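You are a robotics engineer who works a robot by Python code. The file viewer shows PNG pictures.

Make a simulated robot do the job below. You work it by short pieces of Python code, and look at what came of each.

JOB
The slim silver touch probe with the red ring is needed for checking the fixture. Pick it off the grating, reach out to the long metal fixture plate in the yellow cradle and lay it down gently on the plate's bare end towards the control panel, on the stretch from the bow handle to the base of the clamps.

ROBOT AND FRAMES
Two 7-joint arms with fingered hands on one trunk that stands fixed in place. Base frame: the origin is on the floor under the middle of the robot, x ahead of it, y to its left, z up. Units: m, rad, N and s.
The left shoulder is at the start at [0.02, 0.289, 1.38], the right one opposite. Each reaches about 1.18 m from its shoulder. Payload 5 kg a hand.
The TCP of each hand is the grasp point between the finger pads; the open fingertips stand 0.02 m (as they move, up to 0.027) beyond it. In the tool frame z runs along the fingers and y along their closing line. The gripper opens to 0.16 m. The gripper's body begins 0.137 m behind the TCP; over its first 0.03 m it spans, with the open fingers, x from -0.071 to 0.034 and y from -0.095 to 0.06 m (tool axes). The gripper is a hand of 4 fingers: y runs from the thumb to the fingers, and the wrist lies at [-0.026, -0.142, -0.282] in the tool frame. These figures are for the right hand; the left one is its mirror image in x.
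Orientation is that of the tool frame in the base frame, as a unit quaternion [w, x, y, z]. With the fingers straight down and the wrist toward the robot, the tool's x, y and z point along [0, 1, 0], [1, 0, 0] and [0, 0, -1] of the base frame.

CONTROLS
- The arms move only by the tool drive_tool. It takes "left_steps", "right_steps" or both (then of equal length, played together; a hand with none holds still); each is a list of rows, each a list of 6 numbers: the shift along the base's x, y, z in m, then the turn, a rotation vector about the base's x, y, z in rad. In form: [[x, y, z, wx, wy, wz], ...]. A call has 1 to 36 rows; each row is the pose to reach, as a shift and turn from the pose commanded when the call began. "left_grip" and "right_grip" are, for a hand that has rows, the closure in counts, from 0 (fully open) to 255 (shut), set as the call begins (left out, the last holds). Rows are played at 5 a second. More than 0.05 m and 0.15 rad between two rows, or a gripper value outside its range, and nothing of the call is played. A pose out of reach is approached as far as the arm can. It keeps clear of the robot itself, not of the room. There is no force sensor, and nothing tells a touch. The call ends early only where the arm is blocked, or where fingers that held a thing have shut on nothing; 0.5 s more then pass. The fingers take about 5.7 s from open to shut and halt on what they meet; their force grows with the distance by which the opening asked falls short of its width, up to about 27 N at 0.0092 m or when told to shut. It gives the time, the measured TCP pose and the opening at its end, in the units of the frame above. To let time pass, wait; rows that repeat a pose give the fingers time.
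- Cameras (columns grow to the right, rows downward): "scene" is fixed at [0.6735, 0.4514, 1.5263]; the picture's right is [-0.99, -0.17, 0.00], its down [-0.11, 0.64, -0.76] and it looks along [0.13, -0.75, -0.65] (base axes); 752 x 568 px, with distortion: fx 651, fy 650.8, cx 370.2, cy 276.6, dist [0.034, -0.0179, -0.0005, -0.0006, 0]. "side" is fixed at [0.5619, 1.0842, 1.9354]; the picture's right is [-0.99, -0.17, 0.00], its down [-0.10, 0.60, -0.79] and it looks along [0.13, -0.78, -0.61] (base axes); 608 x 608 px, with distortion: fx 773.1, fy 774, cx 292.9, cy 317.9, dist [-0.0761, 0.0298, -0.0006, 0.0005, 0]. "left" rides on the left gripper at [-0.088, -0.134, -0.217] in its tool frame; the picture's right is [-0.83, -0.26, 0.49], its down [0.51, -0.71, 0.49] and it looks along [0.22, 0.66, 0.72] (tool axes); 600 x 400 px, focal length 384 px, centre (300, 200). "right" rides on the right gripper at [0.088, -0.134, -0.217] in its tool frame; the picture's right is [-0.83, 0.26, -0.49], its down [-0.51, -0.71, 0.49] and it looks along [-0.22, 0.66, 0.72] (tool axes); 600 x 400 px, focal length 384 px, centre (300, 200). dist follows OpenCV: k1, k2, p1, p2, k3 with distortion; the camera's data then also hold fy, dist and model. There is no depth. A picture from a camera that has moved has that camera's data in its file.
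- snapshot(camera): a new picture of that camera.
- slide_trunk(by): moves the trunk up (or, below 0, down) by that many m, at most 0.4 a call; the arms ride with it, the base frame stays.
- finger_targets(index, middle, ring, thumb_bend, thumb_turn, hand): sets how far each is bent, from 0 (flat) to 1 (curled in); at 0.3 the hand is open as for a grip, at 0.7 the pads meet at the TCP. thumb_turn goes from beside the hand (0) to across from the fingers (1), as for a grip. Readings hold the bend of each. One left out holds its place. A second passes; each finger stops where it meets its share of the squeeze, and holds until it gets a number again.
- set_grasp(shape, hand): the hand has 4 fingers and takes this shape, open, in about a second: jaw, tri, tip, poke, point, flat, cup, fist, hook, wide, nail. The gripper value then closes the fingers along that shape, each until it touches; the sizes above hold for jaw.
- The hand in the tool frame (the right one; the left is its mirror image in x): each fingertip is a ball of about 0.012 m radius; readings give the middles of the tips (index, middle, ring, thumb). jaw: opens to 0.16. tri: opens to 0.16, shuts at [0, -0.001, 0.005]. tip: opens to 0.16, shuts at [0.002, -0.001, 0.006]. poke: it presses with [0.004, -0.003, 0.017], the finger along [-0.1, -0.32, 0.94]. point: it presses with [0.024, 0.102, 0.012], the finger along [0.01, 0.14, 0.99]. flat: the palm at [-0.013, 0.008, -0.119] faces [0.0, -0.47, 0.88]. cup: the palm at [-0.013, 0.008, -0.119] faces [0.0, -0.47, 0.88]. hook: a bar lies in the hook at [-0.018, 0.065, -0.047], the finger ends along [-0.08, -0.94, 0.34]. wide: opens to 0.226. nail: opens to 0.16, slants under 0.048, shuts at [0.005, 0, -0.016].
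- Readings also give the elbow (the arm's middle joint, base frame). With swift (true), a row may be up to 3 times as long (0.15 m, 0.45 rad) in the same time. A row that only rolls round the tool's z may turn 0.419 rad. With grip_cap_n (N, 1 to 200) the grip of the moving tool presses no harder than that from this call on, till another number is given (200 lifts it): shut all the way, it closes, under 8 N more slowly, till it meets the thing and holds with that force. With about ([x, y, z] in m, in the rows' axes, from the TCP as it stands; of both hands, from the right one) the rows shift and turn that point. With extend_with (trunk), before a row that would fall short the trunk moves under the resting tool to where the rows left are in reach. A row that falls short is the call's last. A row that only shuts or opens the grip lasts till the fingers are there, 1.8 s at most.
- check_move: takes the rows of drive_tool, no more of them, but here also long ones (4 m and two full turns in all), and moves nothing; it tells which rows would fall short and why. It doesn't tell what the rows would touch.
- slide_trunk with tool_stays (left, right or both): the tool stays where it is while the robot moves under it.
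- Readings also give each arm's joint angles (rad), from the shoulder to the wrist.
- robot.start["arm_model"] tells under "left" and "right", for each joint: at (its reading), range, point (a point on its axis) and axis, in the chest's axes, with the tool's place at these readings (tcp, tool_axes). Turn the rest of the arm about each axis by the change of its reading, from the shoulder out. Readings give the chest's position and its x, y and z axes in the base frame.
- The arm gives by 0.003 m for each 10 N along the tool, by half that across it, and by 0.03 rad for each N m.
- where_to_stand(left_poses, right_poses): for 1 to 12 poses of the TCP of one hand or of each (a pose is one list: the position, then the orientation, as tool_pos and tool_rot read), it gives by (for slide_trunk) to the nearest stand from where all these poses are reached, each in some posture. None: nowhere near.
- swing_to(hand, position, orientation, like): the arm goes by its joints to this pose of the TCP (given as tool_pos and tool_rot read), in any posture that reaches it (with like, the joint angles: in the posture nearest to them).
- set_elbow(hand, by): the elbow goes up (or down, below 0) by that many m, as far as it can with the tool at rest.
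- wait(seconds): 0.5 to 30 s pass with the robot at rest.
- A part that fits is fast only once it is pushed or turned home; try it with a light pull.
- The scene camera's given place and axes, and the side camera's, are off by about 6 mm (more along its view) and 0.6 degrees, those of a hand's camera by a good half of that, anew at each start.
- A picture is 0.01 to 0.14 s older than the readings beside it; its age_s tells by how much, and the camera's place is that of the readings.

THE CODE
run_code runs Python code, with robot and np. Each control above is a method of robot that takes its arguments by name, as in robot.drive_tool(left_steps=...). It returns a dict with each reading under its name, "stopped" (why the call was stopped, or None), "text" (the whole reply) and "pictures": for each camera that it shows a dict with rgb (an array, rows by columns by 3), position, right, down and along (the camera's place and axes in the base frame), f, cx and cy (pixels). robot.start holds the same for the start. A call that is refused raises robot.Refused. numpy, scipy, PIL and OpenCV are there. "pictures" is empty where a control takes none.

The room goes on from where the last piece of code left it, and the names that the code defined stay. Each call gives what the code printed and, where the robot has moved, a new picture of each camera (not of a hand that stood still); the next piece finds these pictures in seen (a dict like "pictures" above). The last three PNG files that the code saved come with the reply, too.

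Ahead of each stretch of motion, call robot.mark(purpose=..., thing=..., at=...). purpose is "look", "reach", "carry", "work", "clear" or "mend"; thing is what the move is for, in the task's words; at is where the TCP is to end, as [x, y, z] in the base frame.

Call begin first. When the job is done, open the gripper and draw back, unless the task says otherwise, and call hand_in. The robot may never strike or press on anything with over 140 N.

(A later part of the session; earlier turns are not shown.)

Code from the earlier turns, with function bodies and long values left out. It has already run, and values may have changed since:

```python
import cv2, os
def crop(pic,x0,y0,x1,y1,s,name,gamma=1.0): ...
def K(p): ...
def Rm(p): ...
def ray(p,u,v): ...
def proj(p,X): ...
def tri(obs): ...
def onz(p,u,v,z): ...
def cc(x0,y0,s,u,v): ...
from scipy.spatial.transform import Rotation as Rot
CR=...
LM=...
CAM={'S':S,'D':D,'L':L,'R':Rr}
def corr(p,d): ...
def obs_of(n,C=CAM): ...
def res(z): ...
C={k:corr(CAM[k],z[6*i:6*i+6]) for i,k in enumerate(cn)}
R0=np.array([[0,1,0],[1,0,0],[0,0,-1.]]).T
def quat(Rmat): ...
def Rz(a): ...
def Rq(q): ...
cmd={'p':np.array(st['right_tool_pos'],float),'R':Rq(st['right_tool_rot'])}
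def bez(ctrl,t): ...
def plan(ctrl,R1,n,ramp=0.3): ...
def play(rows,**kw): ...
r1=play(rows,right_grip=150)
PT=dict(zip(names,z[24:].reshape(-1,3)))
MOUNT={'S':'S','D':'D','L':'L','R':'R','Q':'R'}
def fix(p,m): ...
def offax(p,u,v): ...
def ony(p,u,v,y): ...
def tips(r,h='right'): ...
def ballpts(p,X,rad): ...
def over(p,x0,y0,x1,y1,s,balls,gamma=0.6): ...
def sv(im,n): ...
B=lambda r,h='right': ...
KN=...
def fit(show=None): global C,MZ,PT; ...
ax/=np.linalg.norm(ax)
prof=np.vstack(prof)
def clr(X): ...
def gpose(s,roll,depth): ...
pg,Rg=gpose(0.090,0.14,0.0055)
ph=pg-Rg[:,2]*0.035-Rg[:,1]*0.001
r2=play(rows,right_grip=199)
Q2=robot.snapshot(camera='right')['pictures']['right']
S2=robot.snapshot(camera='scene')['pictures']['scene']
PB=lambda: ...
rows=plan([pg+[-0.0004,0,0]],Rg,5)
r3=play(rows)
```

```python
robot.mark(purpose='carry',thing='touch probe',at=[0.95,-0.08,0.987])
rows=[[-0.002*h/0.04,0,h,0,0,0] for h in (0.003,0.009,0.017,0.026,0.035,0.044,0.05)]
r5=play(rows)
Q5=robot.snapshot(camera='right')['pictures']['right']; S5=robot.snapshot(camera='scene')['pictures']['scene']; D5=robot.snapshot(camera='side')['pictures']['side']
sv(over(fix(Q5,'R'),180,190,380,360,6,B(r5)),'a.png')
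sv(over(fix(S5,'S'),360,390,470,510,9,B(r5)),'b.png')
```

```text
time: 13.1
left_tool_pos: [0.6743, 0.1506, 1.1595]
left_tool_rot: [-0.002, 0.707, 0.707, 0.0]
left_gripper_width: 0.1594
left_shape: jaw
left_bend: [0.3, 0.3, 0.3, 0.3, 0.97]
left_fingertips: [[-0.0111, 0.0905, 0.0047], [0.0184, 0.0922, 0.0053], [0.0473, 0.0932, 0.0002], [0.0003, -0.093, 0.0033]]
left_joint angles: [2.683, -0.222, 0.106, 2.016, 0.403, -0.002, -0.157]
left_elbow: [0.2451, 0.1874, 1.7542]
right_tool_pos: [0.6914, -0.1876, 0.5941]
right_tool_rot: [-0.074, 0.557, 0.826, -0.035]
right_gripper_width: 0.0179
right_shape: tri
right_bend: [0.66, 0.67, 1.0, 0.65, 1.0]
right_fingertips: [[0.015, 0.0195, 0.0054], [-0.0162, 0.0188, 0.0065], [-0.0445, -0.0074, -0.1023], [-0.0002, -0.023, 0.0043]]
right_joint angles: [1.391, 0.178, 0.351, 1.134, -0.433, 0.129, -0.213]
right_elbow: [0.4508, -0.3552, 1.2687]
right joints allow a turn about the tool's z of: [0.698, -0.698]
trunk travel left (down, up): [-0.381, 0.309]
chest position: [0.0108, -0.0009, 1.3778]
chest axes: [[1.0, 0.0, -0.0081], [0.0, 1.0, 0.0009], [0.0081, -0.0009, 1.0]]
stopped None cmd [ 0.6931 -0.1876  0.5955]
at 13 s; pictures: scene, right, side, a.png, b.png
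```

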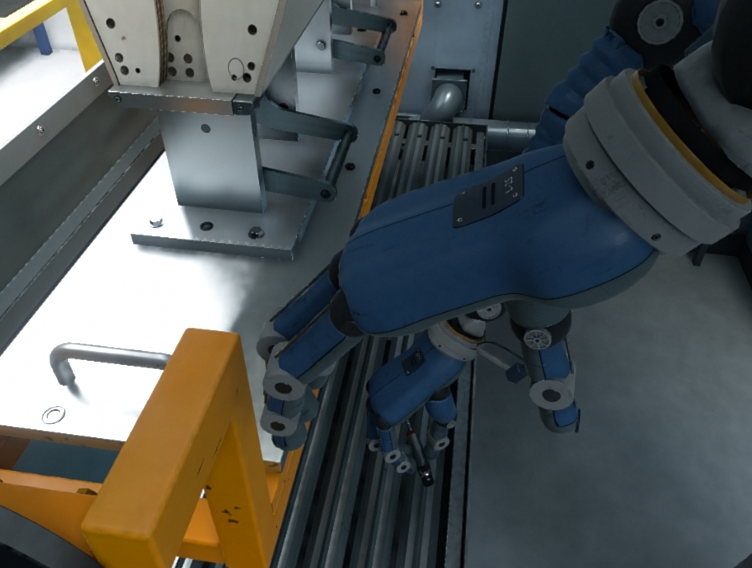

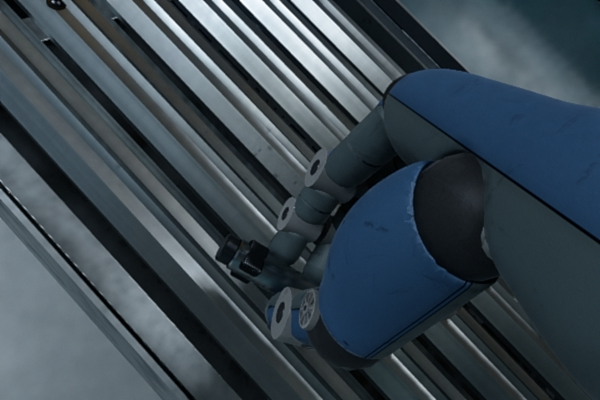

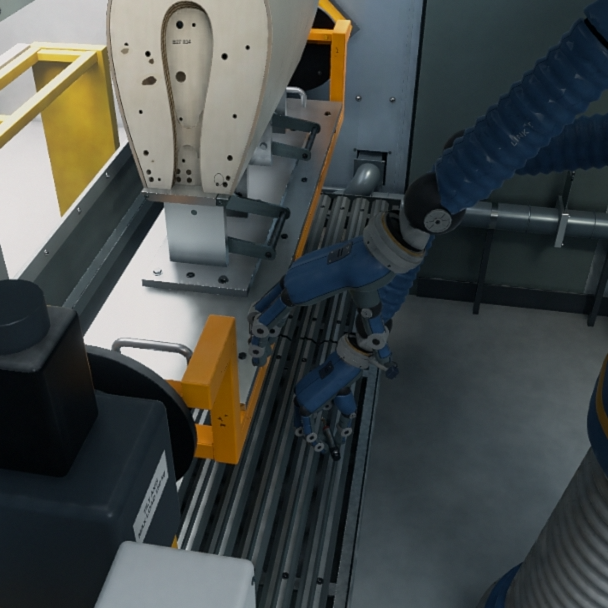

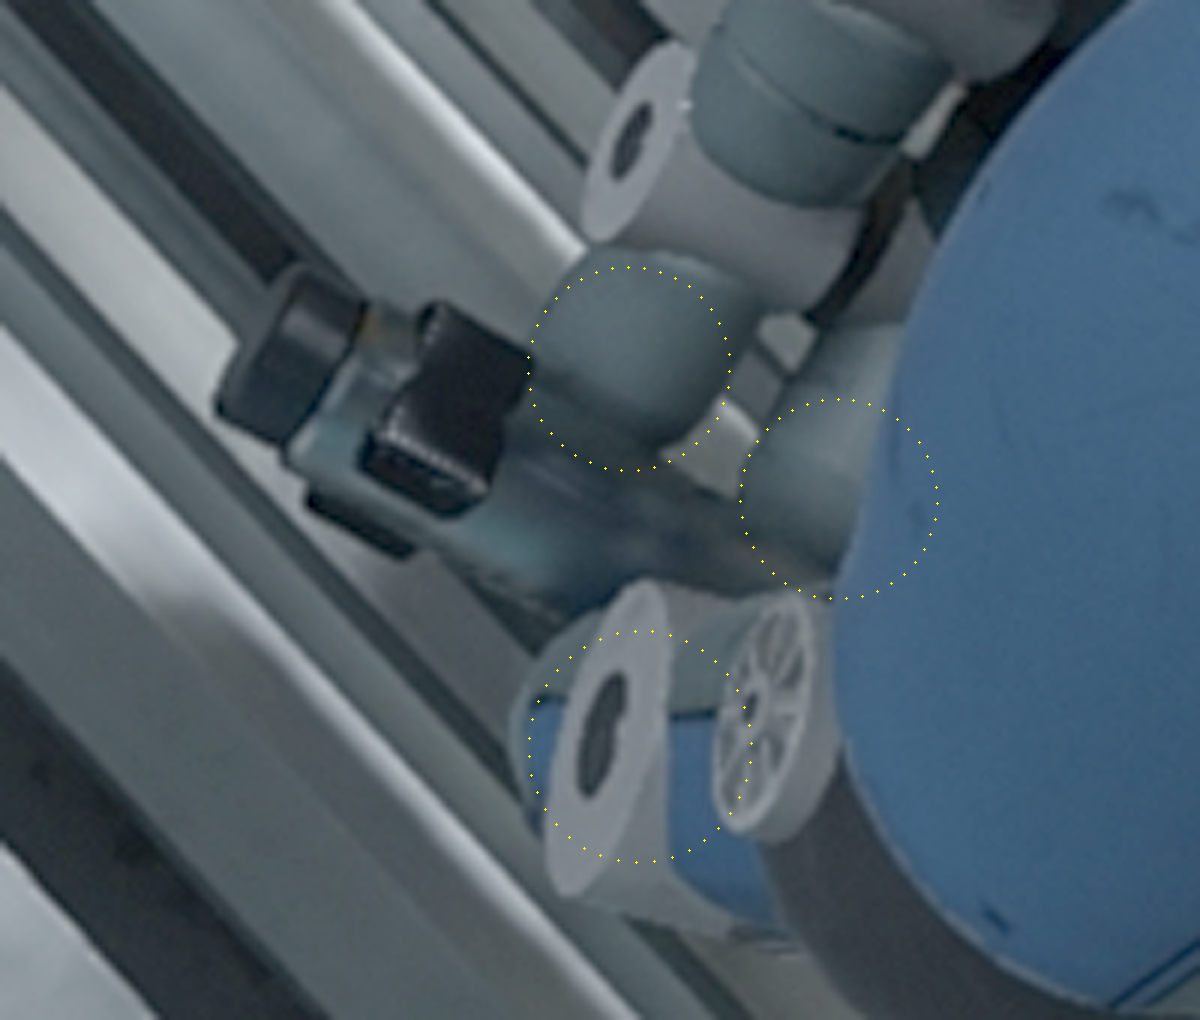

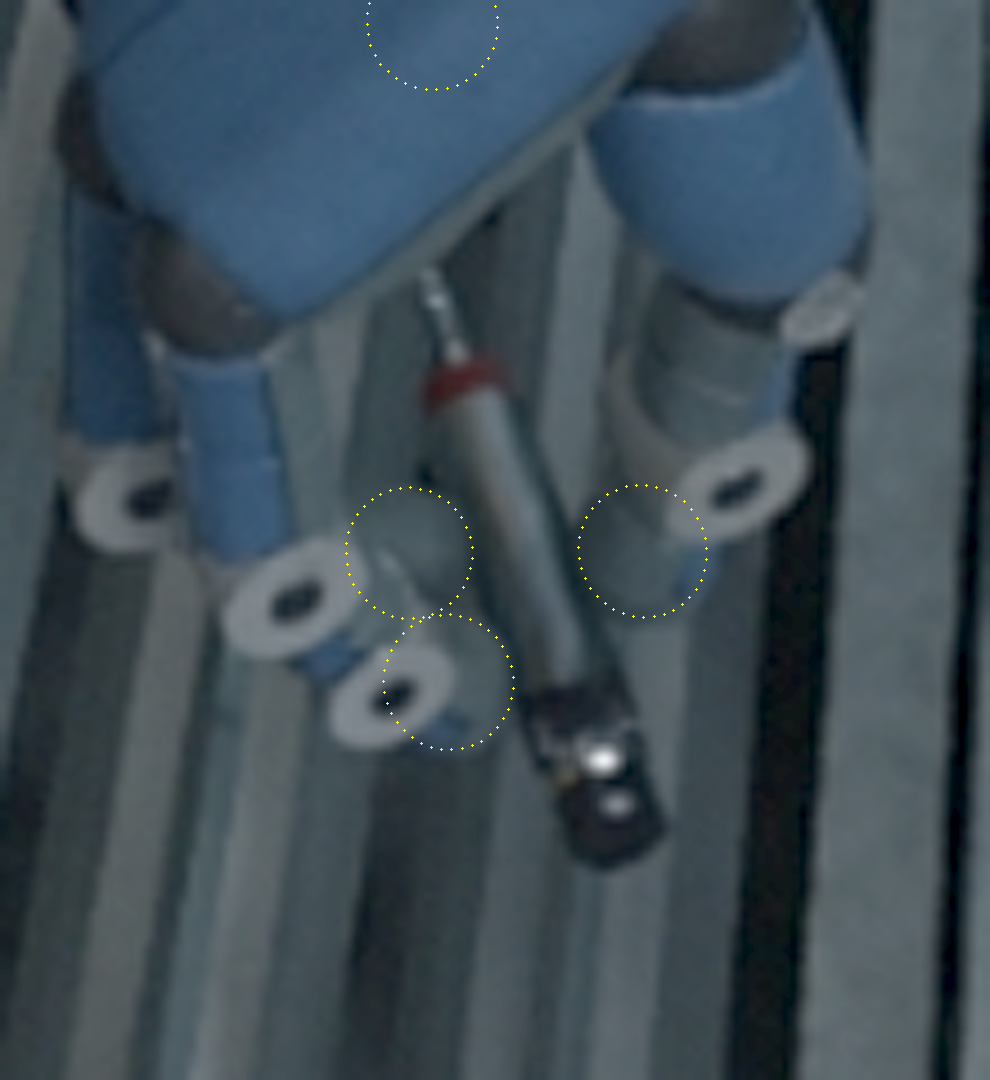

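```python
crop(S5,90,0,290,130,6,'a.png')
crop(D5,120,110,260,220,8,'b.png')
```

```text
at 13 s; pictures: a.png, b.png
```

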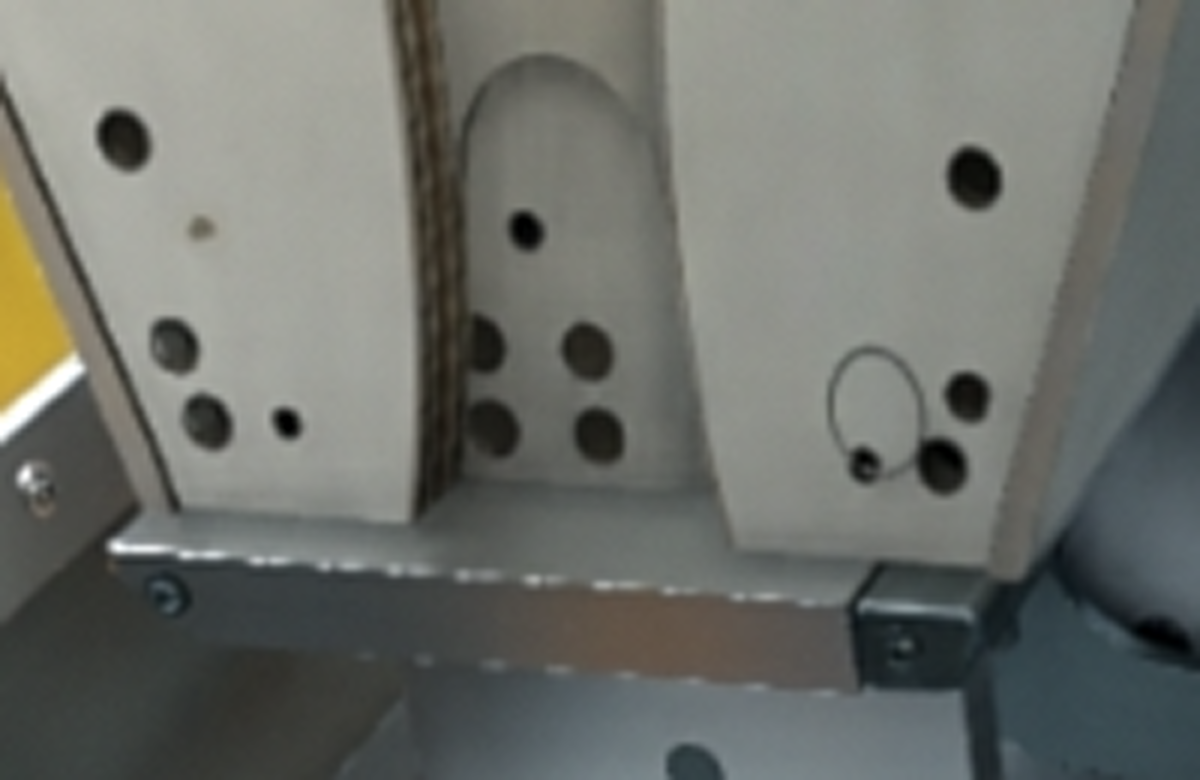

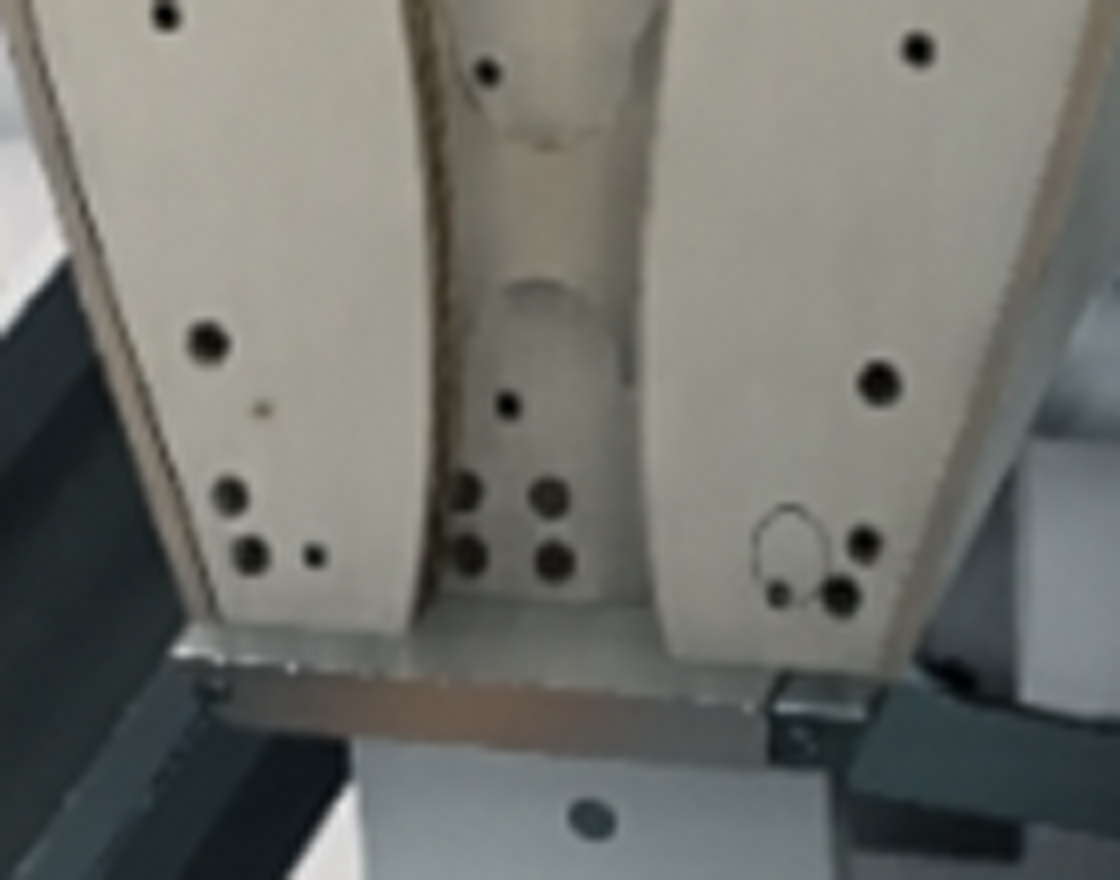

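```python
for a,b in (((974,178),(879,383)),((123,139),(208,342)),((902,648),(800,741))):
    print(tri([(C['S'],*cc(90,0,6,*a)),(C['D'],*cc(120,110,8,*b))]))
print('handle top',ony(C['S'],*cc(0,150,3,350,592),0.032))
def rot(v): return Rot.from_rotvec(v).as_matrix()
Rp=Rz(0.2)@R0@rot([-0.04,0,0]); print(Rp)
hov=np.array([0.945,-0.075,1.018])
rows=plan([[0.67,-0.187,0.80],[0.64,-0.17,1.08],[0.70,-0.14,1.10],[0.92,-0.08,1.10],hov],Rp,26,0.25)
print(np.array(rows)[:,:3]+cmd['p'])
print(robot.check_move(right_steps=rows+[list(np.array(rows[-1])+[0,0,-0.036,0,0,0])])['text'])
```

```text
(array([ 0.9231, -0.2676,  1.2627]), [array([ 0. , -0.1]), array([-0.1,  0.1])])
(array([ 1.0959, -0.2667,  1.26  ]), [array([ 0.1, -0.3]), array([-0.1,  0.2])])
(array([ 0.939 , -0.2353,  1.1796]), [array([-0.2,  0.4]), array([ 0.1, -0.2])])
handle top [1.0087 0.032  1.0311]
[[-0.1987  0.9793  0.0392]
 [ 0.9801  0.1985  0.0079]
 [ 0.      0.04   -0.9992]]
[[ 0.6928 -0.1876  0.5983]
 [ 0.6919 -0.1875  0.6067]
 [ 0.6903 -0.1874  0.6207]
 [ 0.6881 -0.1871  0.6403]
 [ 0.6855 -0.1867  0.6656]
 [ 0.6824 -0.1858  0.6964]
 [ 0.6792 -0.1845  0.7329]
 [ 0.6765 -0.1828  0.7694]
 [ 0.6747 -0.1807  0.806 ]
 [ 0.674  -0.178   0.8425]
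 [ 0.6749 -0.1747  0.879 ]
 [ 0.6778 -0.1706  0.9153]
 [ 0.6838 -0.1654  0.9511]
 [ 0.694  -0.1588  0.9856]
 [ 0.7102 -0.1505  1.0174]
 [ 0.7334 -0.1405  1.0438]
 [ 0.7629 -0.1293  1.0622]
 [ 0.7962 -0.1179  1.072 ]
 [ 0.831  -0.1068  1.0743]
 [ 0.8659 -0.0963  1.0703]
 [ 0.8946 -0.0881  1.062 ]
 [ 0.9167 -0.0821  1.0511]
 [ 0.9318 -0.0781  1.0392]
 [ 0.9404 -0.076   1.0282]
 [ 0.9441 -0.0752  1.0207]
 [ 0.945  -0.075   1.018 ]]
every row is in reach
right fingertips at the last pose, as now bent (base frame): [[0.96, -0.056, 0.977], [0.966, -0.086, 0.977], [0.941, -0.121, 1.085], [0.922, -0.079, 0.977]]
at 13 s; pictures: scene, side
```

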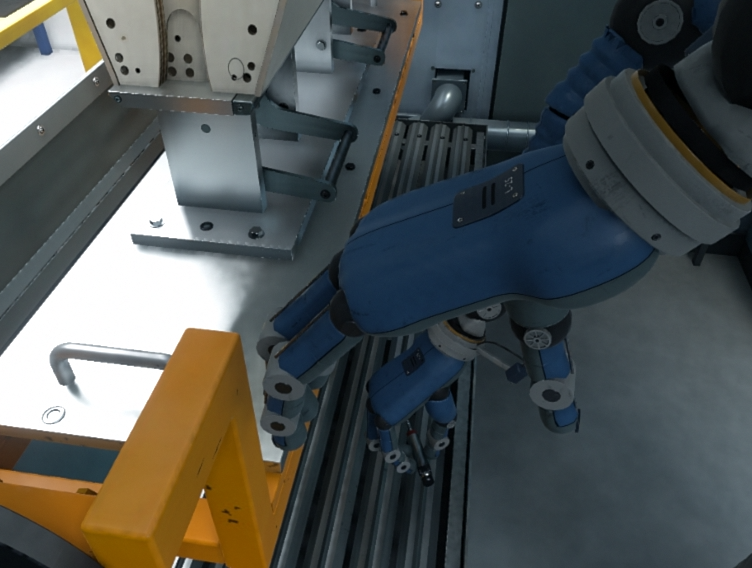

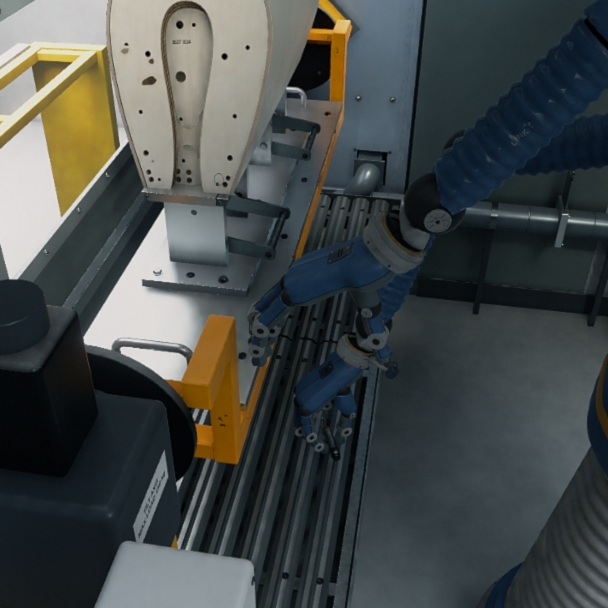

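```python
robot.mark(purpose='carry',thing='touch probe',at=[0.945,-0.075,0.983])
r6=play(rows)
G6={k:robot.snapshot(camera=k)['pictures'][k] for k in ('right','left','scene','side')}
sv(over(fix(G6['right'],'R'),180,190,380,360,6,B(r6)),'a.png')
u,v=proj(C['S'],r6['right_tool_pos'])[0].astype(int); so=(u-60,v-50); print(so)
sv(over(fix(G6['scene'],'S'),u-60,v-50,u+60,v+70,9,B(r6),0.8),'b.png')
u,v=proj(fix(G6['left'],'L'),r6['right_tool_pos'])[0].astype(int); lo=(u-70,max(v-60,0)); print(lo)
sv(over(fix(G6['left'],'L'),lo[0],lo[1],lo[0]+170,lo[1]+130,7,B(r6),0.8),'c.png')
```

```text
time: 19.3
left_tool_pos: [0.6758, 0.1526, 1.1606]
left_tool_rot: [-0.002, 0.708, 0.706, 0.0]
left_gripper_width: 0.1594
left_shape: jaw
left_bend: [0.3, 0.3, 0.3, 0.3, 0.97]
left_fingertips: [[-0.0111, 0.0905, 0.0047], [0.0184, 0.0922, 0.0053], [0.0473, 0.0932, 0.0002], [0.0003, -0.093, 0.0033]]
left_joint angles: [2.684, -0.222, 0.108, 2.019, 0.403, 0.0, -0.157]
left_elbow: [0.2424, 0.1854, 1.7533]
right_tool_pos: [0.9433, -0.0739, 1.0166]
right_tool_rot: [0.012, 0.632, 0.774, 0.014]
right_gripper_width: 0.0179
right_shape: tri
right_bend: [0.66, 0.67, 1.0, 0.65, 1.0]
right_fingertips: [[0.015, 0.0195, 0.0054], [-0.0162, 0.0188, 0.0065], [-0.0445, -0.0074, -0.1023], [-0.0002, -0.023, 0.0043]]
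right_joint angles: [1.958, -0.188, 0.079, 1.002, -0.028, -0.257, 0.024]
right_elbow: [0.4403, -0.203, 1.5139]
right joints allow a turn about the tool's z of: [0.349, -0.698]
trunk travel left (down, up): [-0.381, 0.309]
chest position: [0.012, -0.0006, 1.3798]
chest axes: [[1.0, 0.0, -0.009], [0.0, 1.0, -0.0002], [0.009, 0.0002, 1.0]]
stopped None cmd [ 0.945 -0.075  1.018]
(np.int64(152), np.int64(246))
(np.int64(377), 0)
at 19 s; pictures: scene, right, side, a.png, b.png, c.png
```

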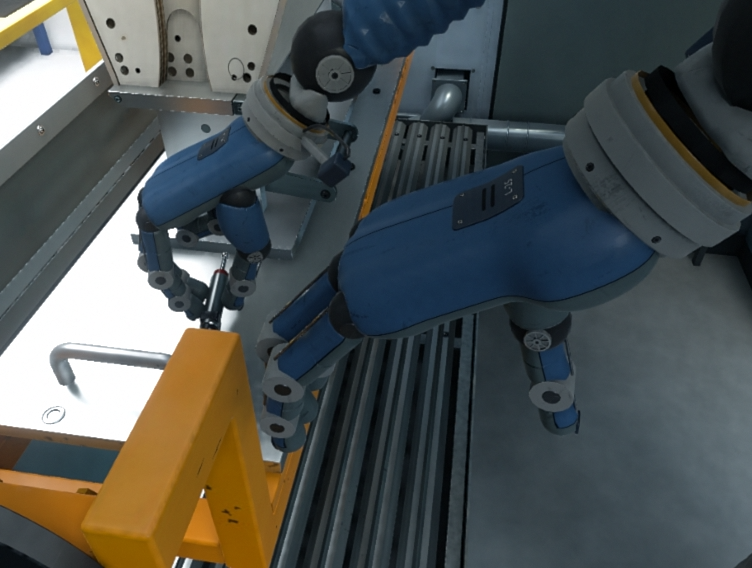

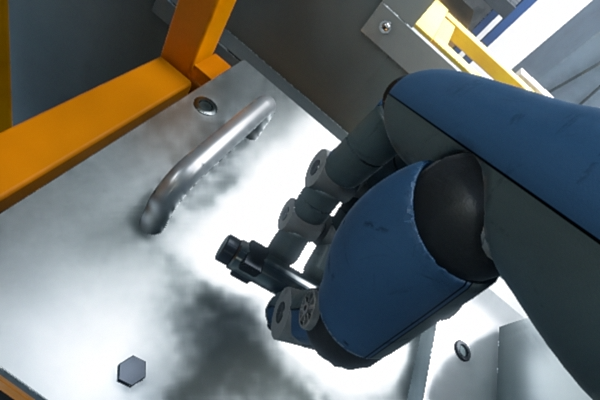

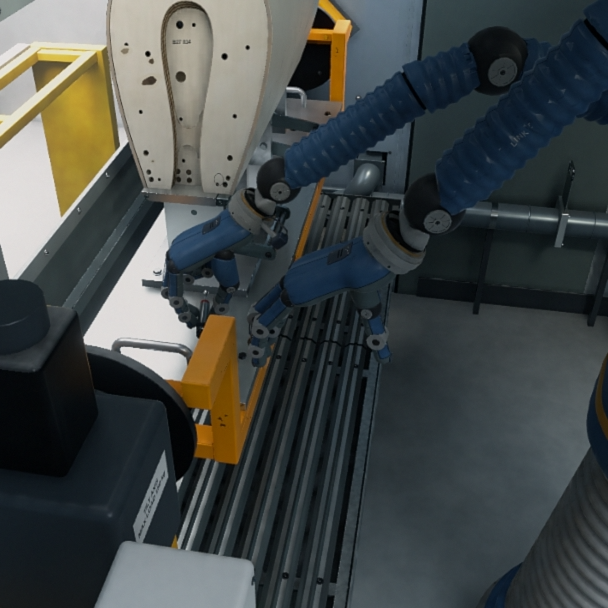

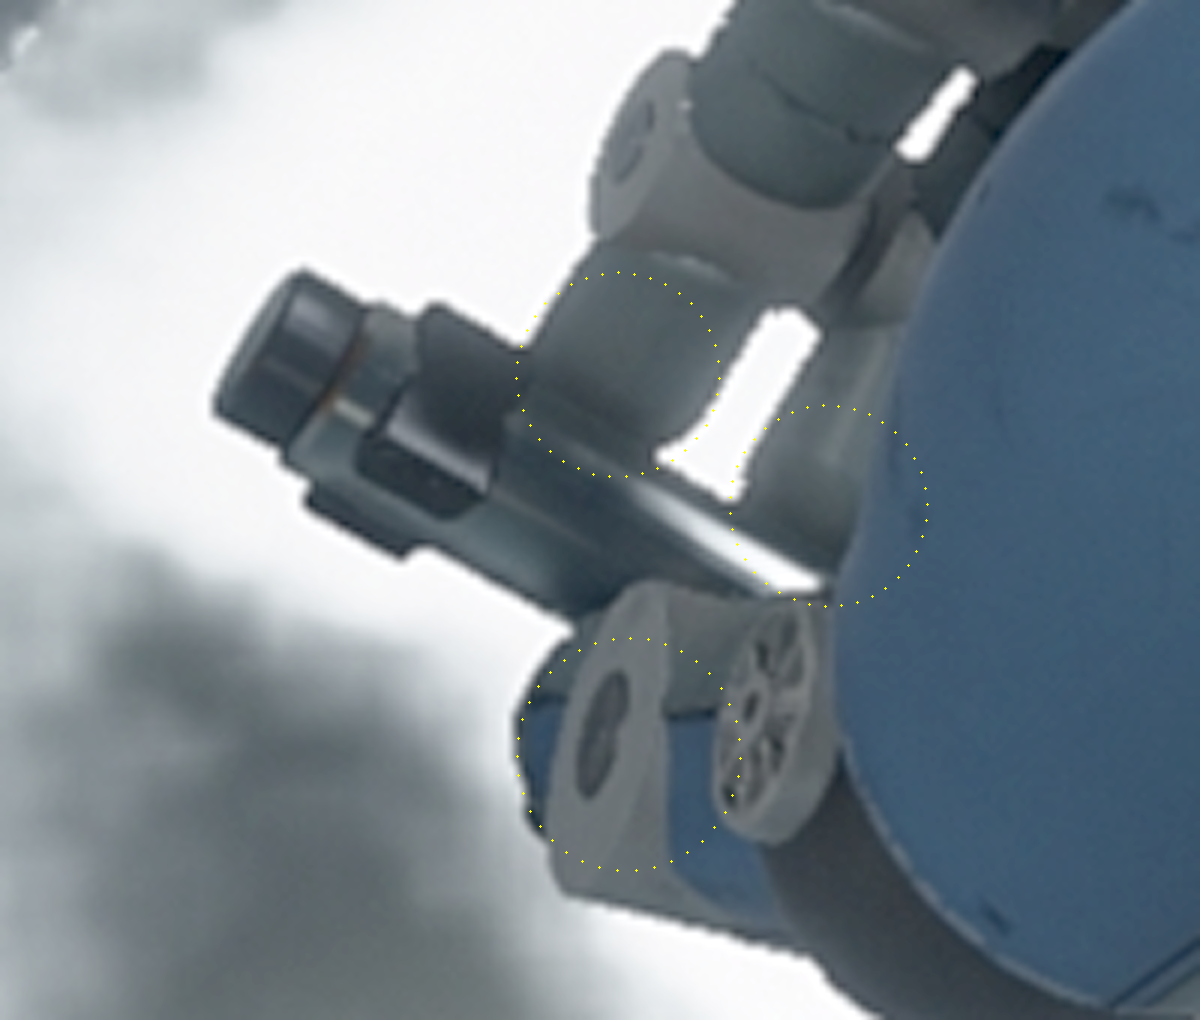

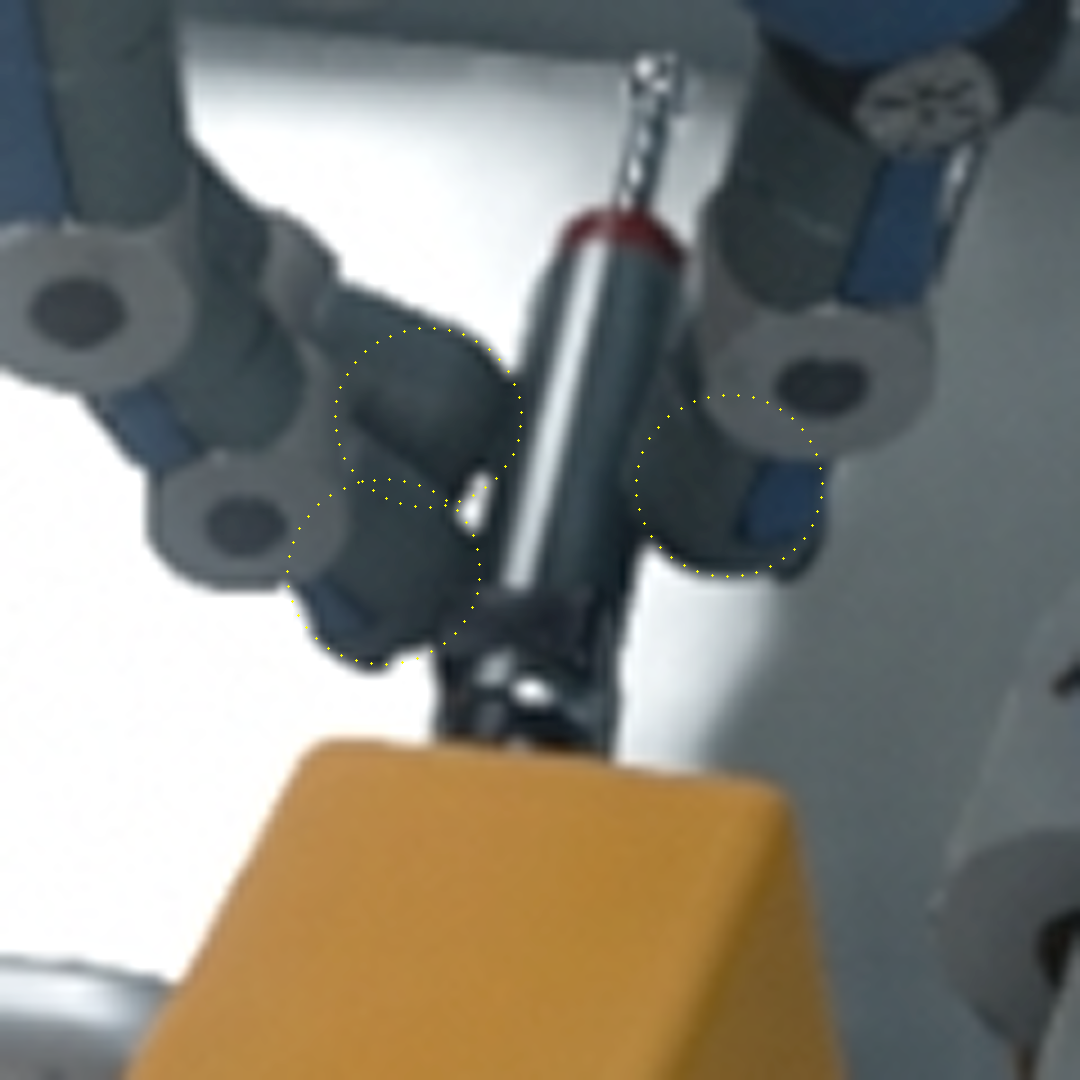

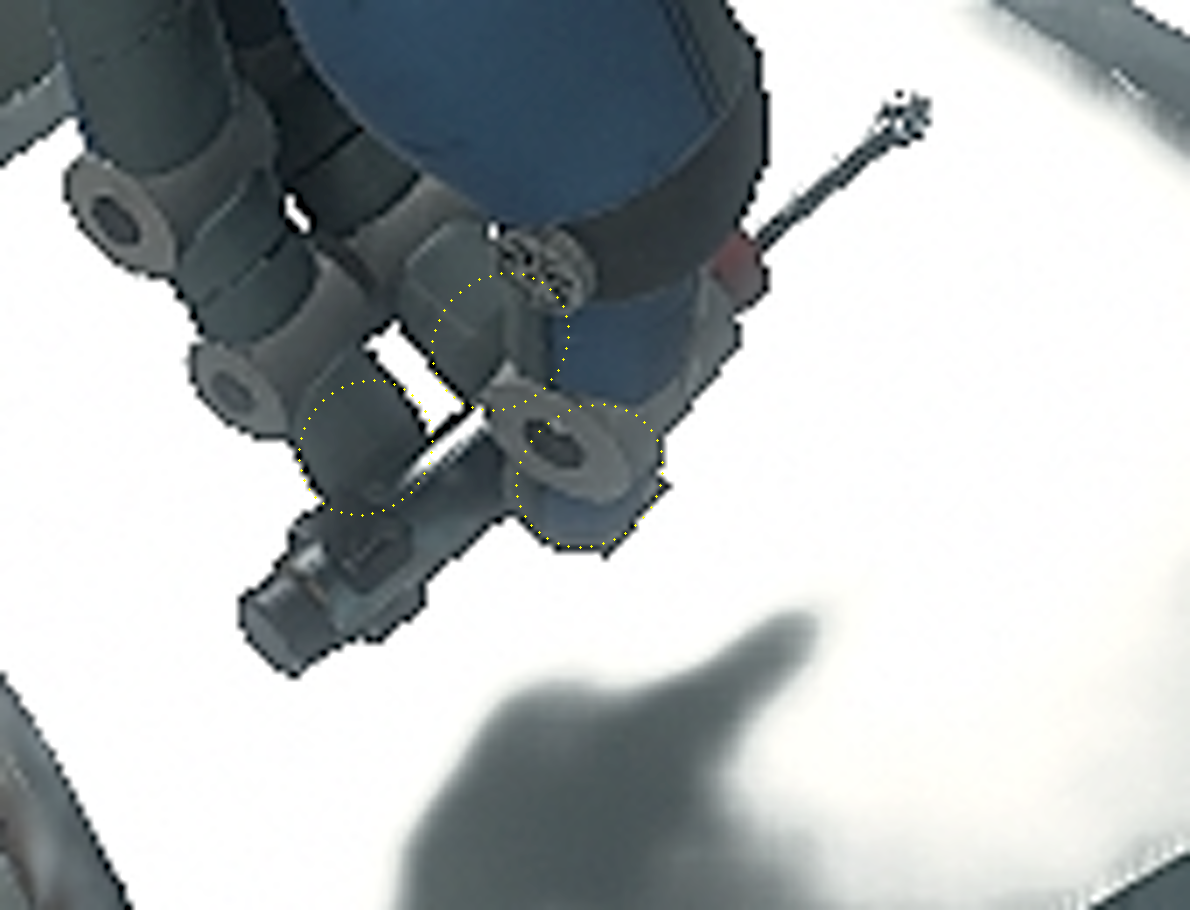

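```python
def tile(p,items,h=20,s=9):
    out=[]
    for n in items:
        u,v=np.round(proj(p,PT[n])[0]).astype(int)
        pad=cv2.copyMakeBorder(p['rgb'],60,60,60,60,cv2.BORDER_CONSTANT)
        im=cv2.resize(pad[v-h+60:v+h+60,u-h+60:u+h+60],None,fx=s,fy=s,interpolation=cv2.INTER_CUBIC); out.append(im); print(n,(u-h,v-h))
    return np.hstack(out)
sv(np.vstack([tile(fix(G6['right'],'R'),['bb1','ringhole','hole']),tile(fix(G6['left'],'L'),['bb1','ringhole','pc_top']),tile(fix(G6['left'],'L'),['cb_near_top','h2','h5'])]),'a.png')
```

```text
bb1 (np.int64(111), np.int64(355))
ringhole (np.int64(186), np.int64(89))
hole (np.int64(441), np.int64(333))
bb1 (np.int64(438), np.int64(126))
ringhole (np.int64(311), np.int64(79))
pc_top (np.int64(363), np.int64(197))
cb_near_top (np.int64(572), np.int64(9))
h2 (np.int64(430), np.int64(339))
h5 (np.int64(381), np.int64(248))
at 19 s; pictures: a.png
```

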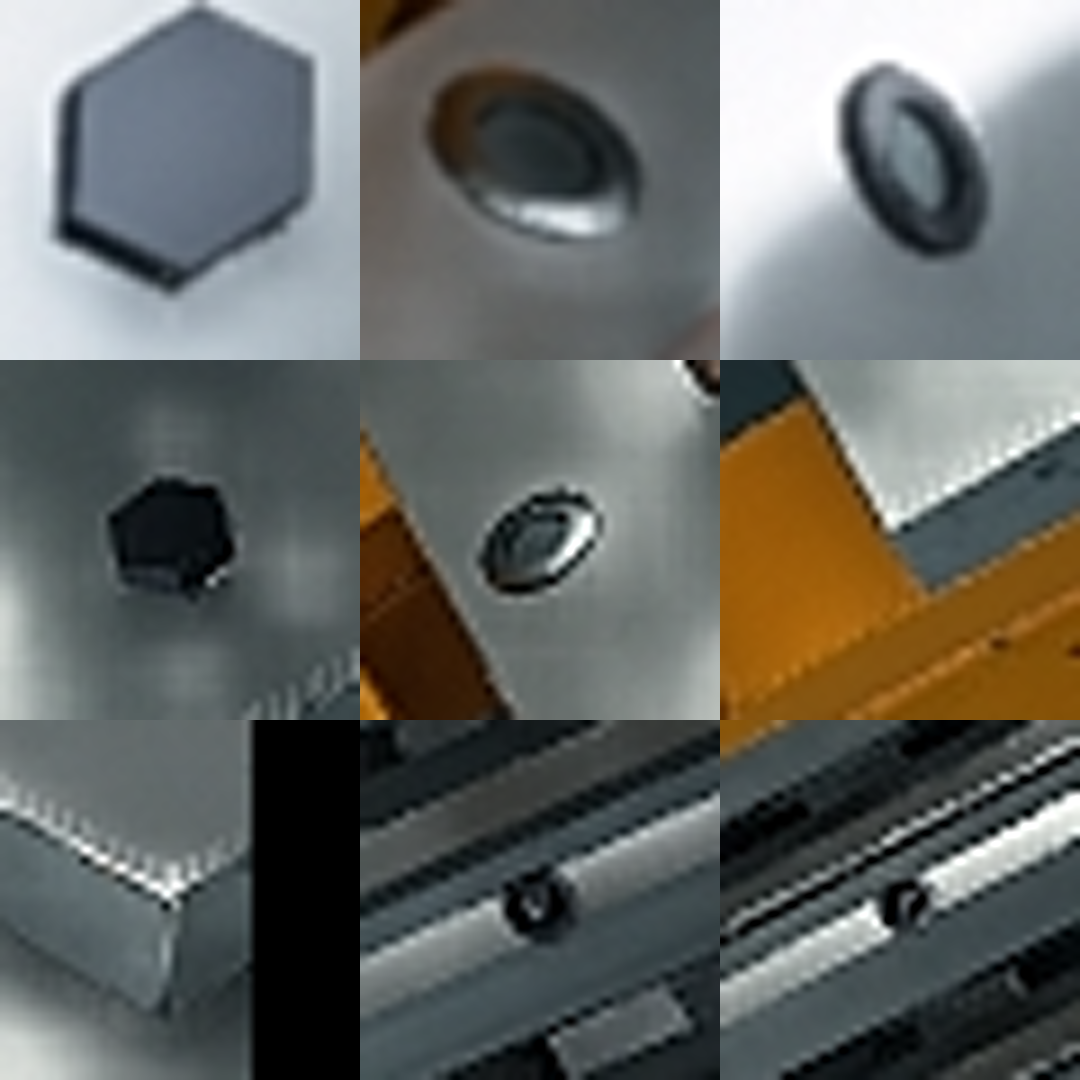

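```python
CAM['U']=G6['right']; CAM['V']=G6['left']; MOUNT.update(U='R',V='L')
CR.update({'U':('U',0,0,1),'V':('V',0,0,1),'S':('S',0,0,1),'D':('D',0,0,1)})
LM['bb1']+=[('U',*cc(111,355,9,186,149)),('V',*cc(438,126,9,172,178))]
LM['ringhole']+=[('U',*cc(186,89,9,174,152)),('V',*cc(311,79,9,180,182))]
LM['hole']+=[('U',*cc(441,333,9,194,159))]
LM['pc_top']+=[('V',*cc(363,197,9,171,177))]
LM['cb_near_top']+=[('V',*cc(572,9,9,173,180))]; LM['cb_near_bot']+=[('V',*cc(572,9,9,163,298))]
LM['h2']+=[('V',*cc(430,339,9,178,188))]; LM['h5']+=[('V',*cc(381,248,9,185,186))]
LM['tip6']=[('S',*cc(152,246,9,655,84)),('V',*cc(377,0,7,905,117))]
LM['end6']=[('U',*cc(180,190,6,257,340)),('V',*cc(377,0,7,267,637))]
KN+=[('U',tips(r6)[0],cc(180,190,6,624,356)),('S',tips(r6)[0],cc(152,246,9,384,574)),('S',tips(r6)[3],cc(152,246,9,729,484)),('V',tips(r6)[0],cc(377,0,7,365,447)),('V',tips(r6)[3],cc(377,0,7,588,477))]
fit(['bb1','ringhole','hole','pc_top','cb_near_top','cb_near_bot','tip6','end6'])
a6=PT['end6']-PT['tip6']; print(np.linalg.norm(a6),a6/np.linalg.norm(a6))
for n in ('tip6','end6'): print(Rq(r6['right_tool_rot']).T@(PT[n]-r6['right_tool_pos']))
```

```text
[[ 0.003  -0.0017 -0.0148 -0.0038  0.0058  0.0057]
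 [-0.0011  0.0009 -0.0015 -0.0006 -0.0002 -0.0035]
 [ 0.0001  0.0006 -0.0002 -0.0011 -0.0029  0.0058]
 [ 0.0015  0.0028  0.0032 -0.0023  0.004  -0.0019]
 [-0.      0.      0.      0.      0.     -0.    ]
 [ 0.      0.     -0.      0.      0.      0.    ]
 [ 0.0004  0.0003  0.0001  0.001   0.0001  0.0003]
 [ 0.0003 -0.0001  0.0004 -0.0011 -0.0002  0.0005]
 [ 0.0001  0.      0.      0.0004 -0.0007  0.0001]
 [-0.0005 -0.0003 -0.0006  0.0001  0.0011 -0.0008]
 [-0.0004 -0.0002 -0.0002 -0.0002 -0.     -0.0005]]
cb_near_top [ 0.8871 -0.2186  0.9833] [0.0008 0.0008 0.001 ] [[-0.5, -0.5], [-1.1, -0.5], [0.5, 0.3], [-0.3, -0.0], [0.1, 0.4]]
cb_near_bot [ 0.8878 -0.2191  0.964 ] [0.0008 0.0008 0.001 ] [[0.2, -0.3], [-0.6, 0.6], [-0.3, 0.1], [-0.2, 0.2], [0.3, -0.3]]
hole [ 1.0197 -0.2491  0.9858] [0.001  0.001  0.0011] [[-0.1, -0.0], [0.3, 0.1], [0.3, -0.4], [-0.2, 0.1]]
bb1 [ 0.8536 -0.0257  0.9658] [0.0009 0.0006 0.0014] [[-0.1, 0.1], [-0.2, -0.1], [-0.0, 0.0], [0.2, -0.0]]
pc_top [0.8194 0.0985 0.9622] [0.0008 0.0007 0.0012] [[-0.3, 0.2], [0.2, -0.6], [-0.1, -0.0], [0.3, 0.2]]
ringhole [1.0751 0.08   0.9648] [0.0012 0.0008 0.0013] [[0.1, 0.0], [-0.2, -0.0], [0.2, 0.1], [-0.3, 0.2]]
tip6 [ 0.9611 -0.1644  1.0064] [0.0012 0.0013 0.0015] [[0.1, 0.2], [-0.0, -0.2]]
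end6 [ 0.9306 -0.0203  1.0113] [0.002  0.0007 0.0026] [[-0.0, -0.0], [0.1, 0.0]]
[[-0.3, 0.6], [-0.5, 0.7], [-0.1, -0.0], [-0.2, 0.3], [0.0, -0.5], [-0.3, -0.1], [-0.1, -0.3], [-0.2, -0.1], [-0.0, -0.4], [-0.7, -0.5], [-0.2, 0.7], [0.3, -0.3], [0.2, 0.1], [-0.4, 0.3], [-0.5, -0.0]]
0.14734101106259778 [-0.2066  0.9779  0.0332]
[-0.0922 -0.001   0.0103]
[ 0.0551 -0.0019  0.0052]
at 19 s; pictures: none, as the robot has not moved
```

```python
def plane(p,a,b):
    o,r1_=ray(p,*a); _,r2_=ray(p,*b); n=np.cross(r1_,r2_); return o,n/np.linalg.norm(n)
o,n=plane(C['S'],cc(152,246,9,656,84),cc(152,246,9,527,715)); print(n)
for k,uv in (('U',cc(180,190,6,257,340)),('V',cc(377,0,7,267,637)),('V',cc(377,0,7,905,117)),('V',cc(377,0,7,762,241))):
    o2,r=ray(C[k],*uv); X=o2+r*((o-o2)@n)/(r@n); print(k,X,Rq(r6['right_tool_rot']).T@(X-r6['right_tool_pos']))
print(Rq(r6['right_tool_rot']),tips(r6))
```

```text
[0.9374 0.1907 0.2914]
U [ 0.93   -0.0203  1.0122] [ 0.0552 -0.0025  0.0042]
V [ 0.93   -0.02    1.0121] [ 0.0555 -0.0025  0.0044]
V [ 0.9612 -0.1644  1.0061] [-0.0923 -0.001   0.0106]
V [ 0.955  -0.1325  1.0052] [-0.0598 -0.0007  0.0114]
[[-0.1999  0.9791  0.0363]
 [ 0.9798  0.1998  0.0065]
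 [-0.0009  0.0369 -0.9993]] [[ 0.9596 -0.0553  1.0119]
 [ 0.9652 -0.086   1.0108]
 [ 0.9412 -0.1196  1.1186]
 [ 0.921  -0.0787  1.0115]]
at 19 s; pictures: none, as the robot has not moved
```

```python
w=-0.025*Rq(r6['right_tool_rot'])[:,1]
print((rot(w)@Rq(r6['right_tool_rot']))[:,0])
hs=[0.003,0.009,0.016,0.022,0.027,0.030,0.0325,0.034,0.0352,0.036]
rows=[[0,0,-h]+[float(x) for x in w*min(1,h/0.025)] for h in hs]
robot.mark(purpose='carry',thing='touch probe',at=[0.944,-0.074,0.981])
r7=play(rows); print(tips(r7))
G7={k:robot.snapshot(camera=k)['pictures'][k] for k in ('right','left','scene')}
crop(G7['right'],180,190,380,360,6,'a.png',0.6)
crop(G7['scene'],160,255,280,355,9,'b.png',0.8)
crop(G7['left'],377,10,547,140,7,'c.png',0.7)
```

```text
[-0.199   0.9797 -0.0259]
time: 21.4
left_tool_pos: [0.6754, 0.1527, 1.1608]
left_tool_rot: [-0.002, 0.708, 0.706, 0.0]
left_gripper_width: 0.1594
left_shape: jaw
left_bend: [0.3, 0.3, 0.3, 0.3, 0.97]
left_fingertips: [[-0.0111, 0.0905, 0.0047], [0.0184, 0.0922, 0.0053], [0.0473, 0.0932, 0.0002], [0.0003, -0.093, 0.0033]]
left_joint angles: [2.684, -0.222, 0.108, 2.018, 0.403, -0.002, -0.157]
left_elbow: [0.2424, 0.1854, 1.7533]
right_tool_pos: [0.9453, -0.0735, 0.9844]
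right_tool_rot: [0.022, 0.632, 0.775, 0.006]
right_gripper_width: 0.0168
right_shape: tri
right_bend: [0.66, 0.66, 1.0, 0.65, 1.0]
right_fingertips: [[0.015, 0.0195, 0.0054], [-0.0157, 0.0205, 0.0057], [-0.0449, -0.0069, -0.1027], [-0.0002, -0.022, 0.0045]]
right_joint angles: [1.902, -0.215, 0.04, 0.965, -0.031, -0.237, 0.044]
right_elbow: [0.4428, -0.1929, 1.4873]
right joints allow a turn about the tool's z of: [0.349, -0.698]
trunk travel left (down, up): [-0.381, 0.309]
chest position: [0.0098, -0.0001, 1.3795]
chest axes: [[1.0, 0.0, -0.0084], [0.0, 1.0, -0.0003], [0.0084, 0.0003, 1.0]]
stopped None cmd [ 0.945 -0.075  0.982]
[[ 0.9616 -0.055   0.9793]
 [ 0.9688 -0.0848  0.9799]
 [ 0.9433 -0.117   1.0879]
 [ 0.924  -0.0782  0.9791]]
at 21 s; pictures: scene, right, side, a.png, b.png, c.png
```

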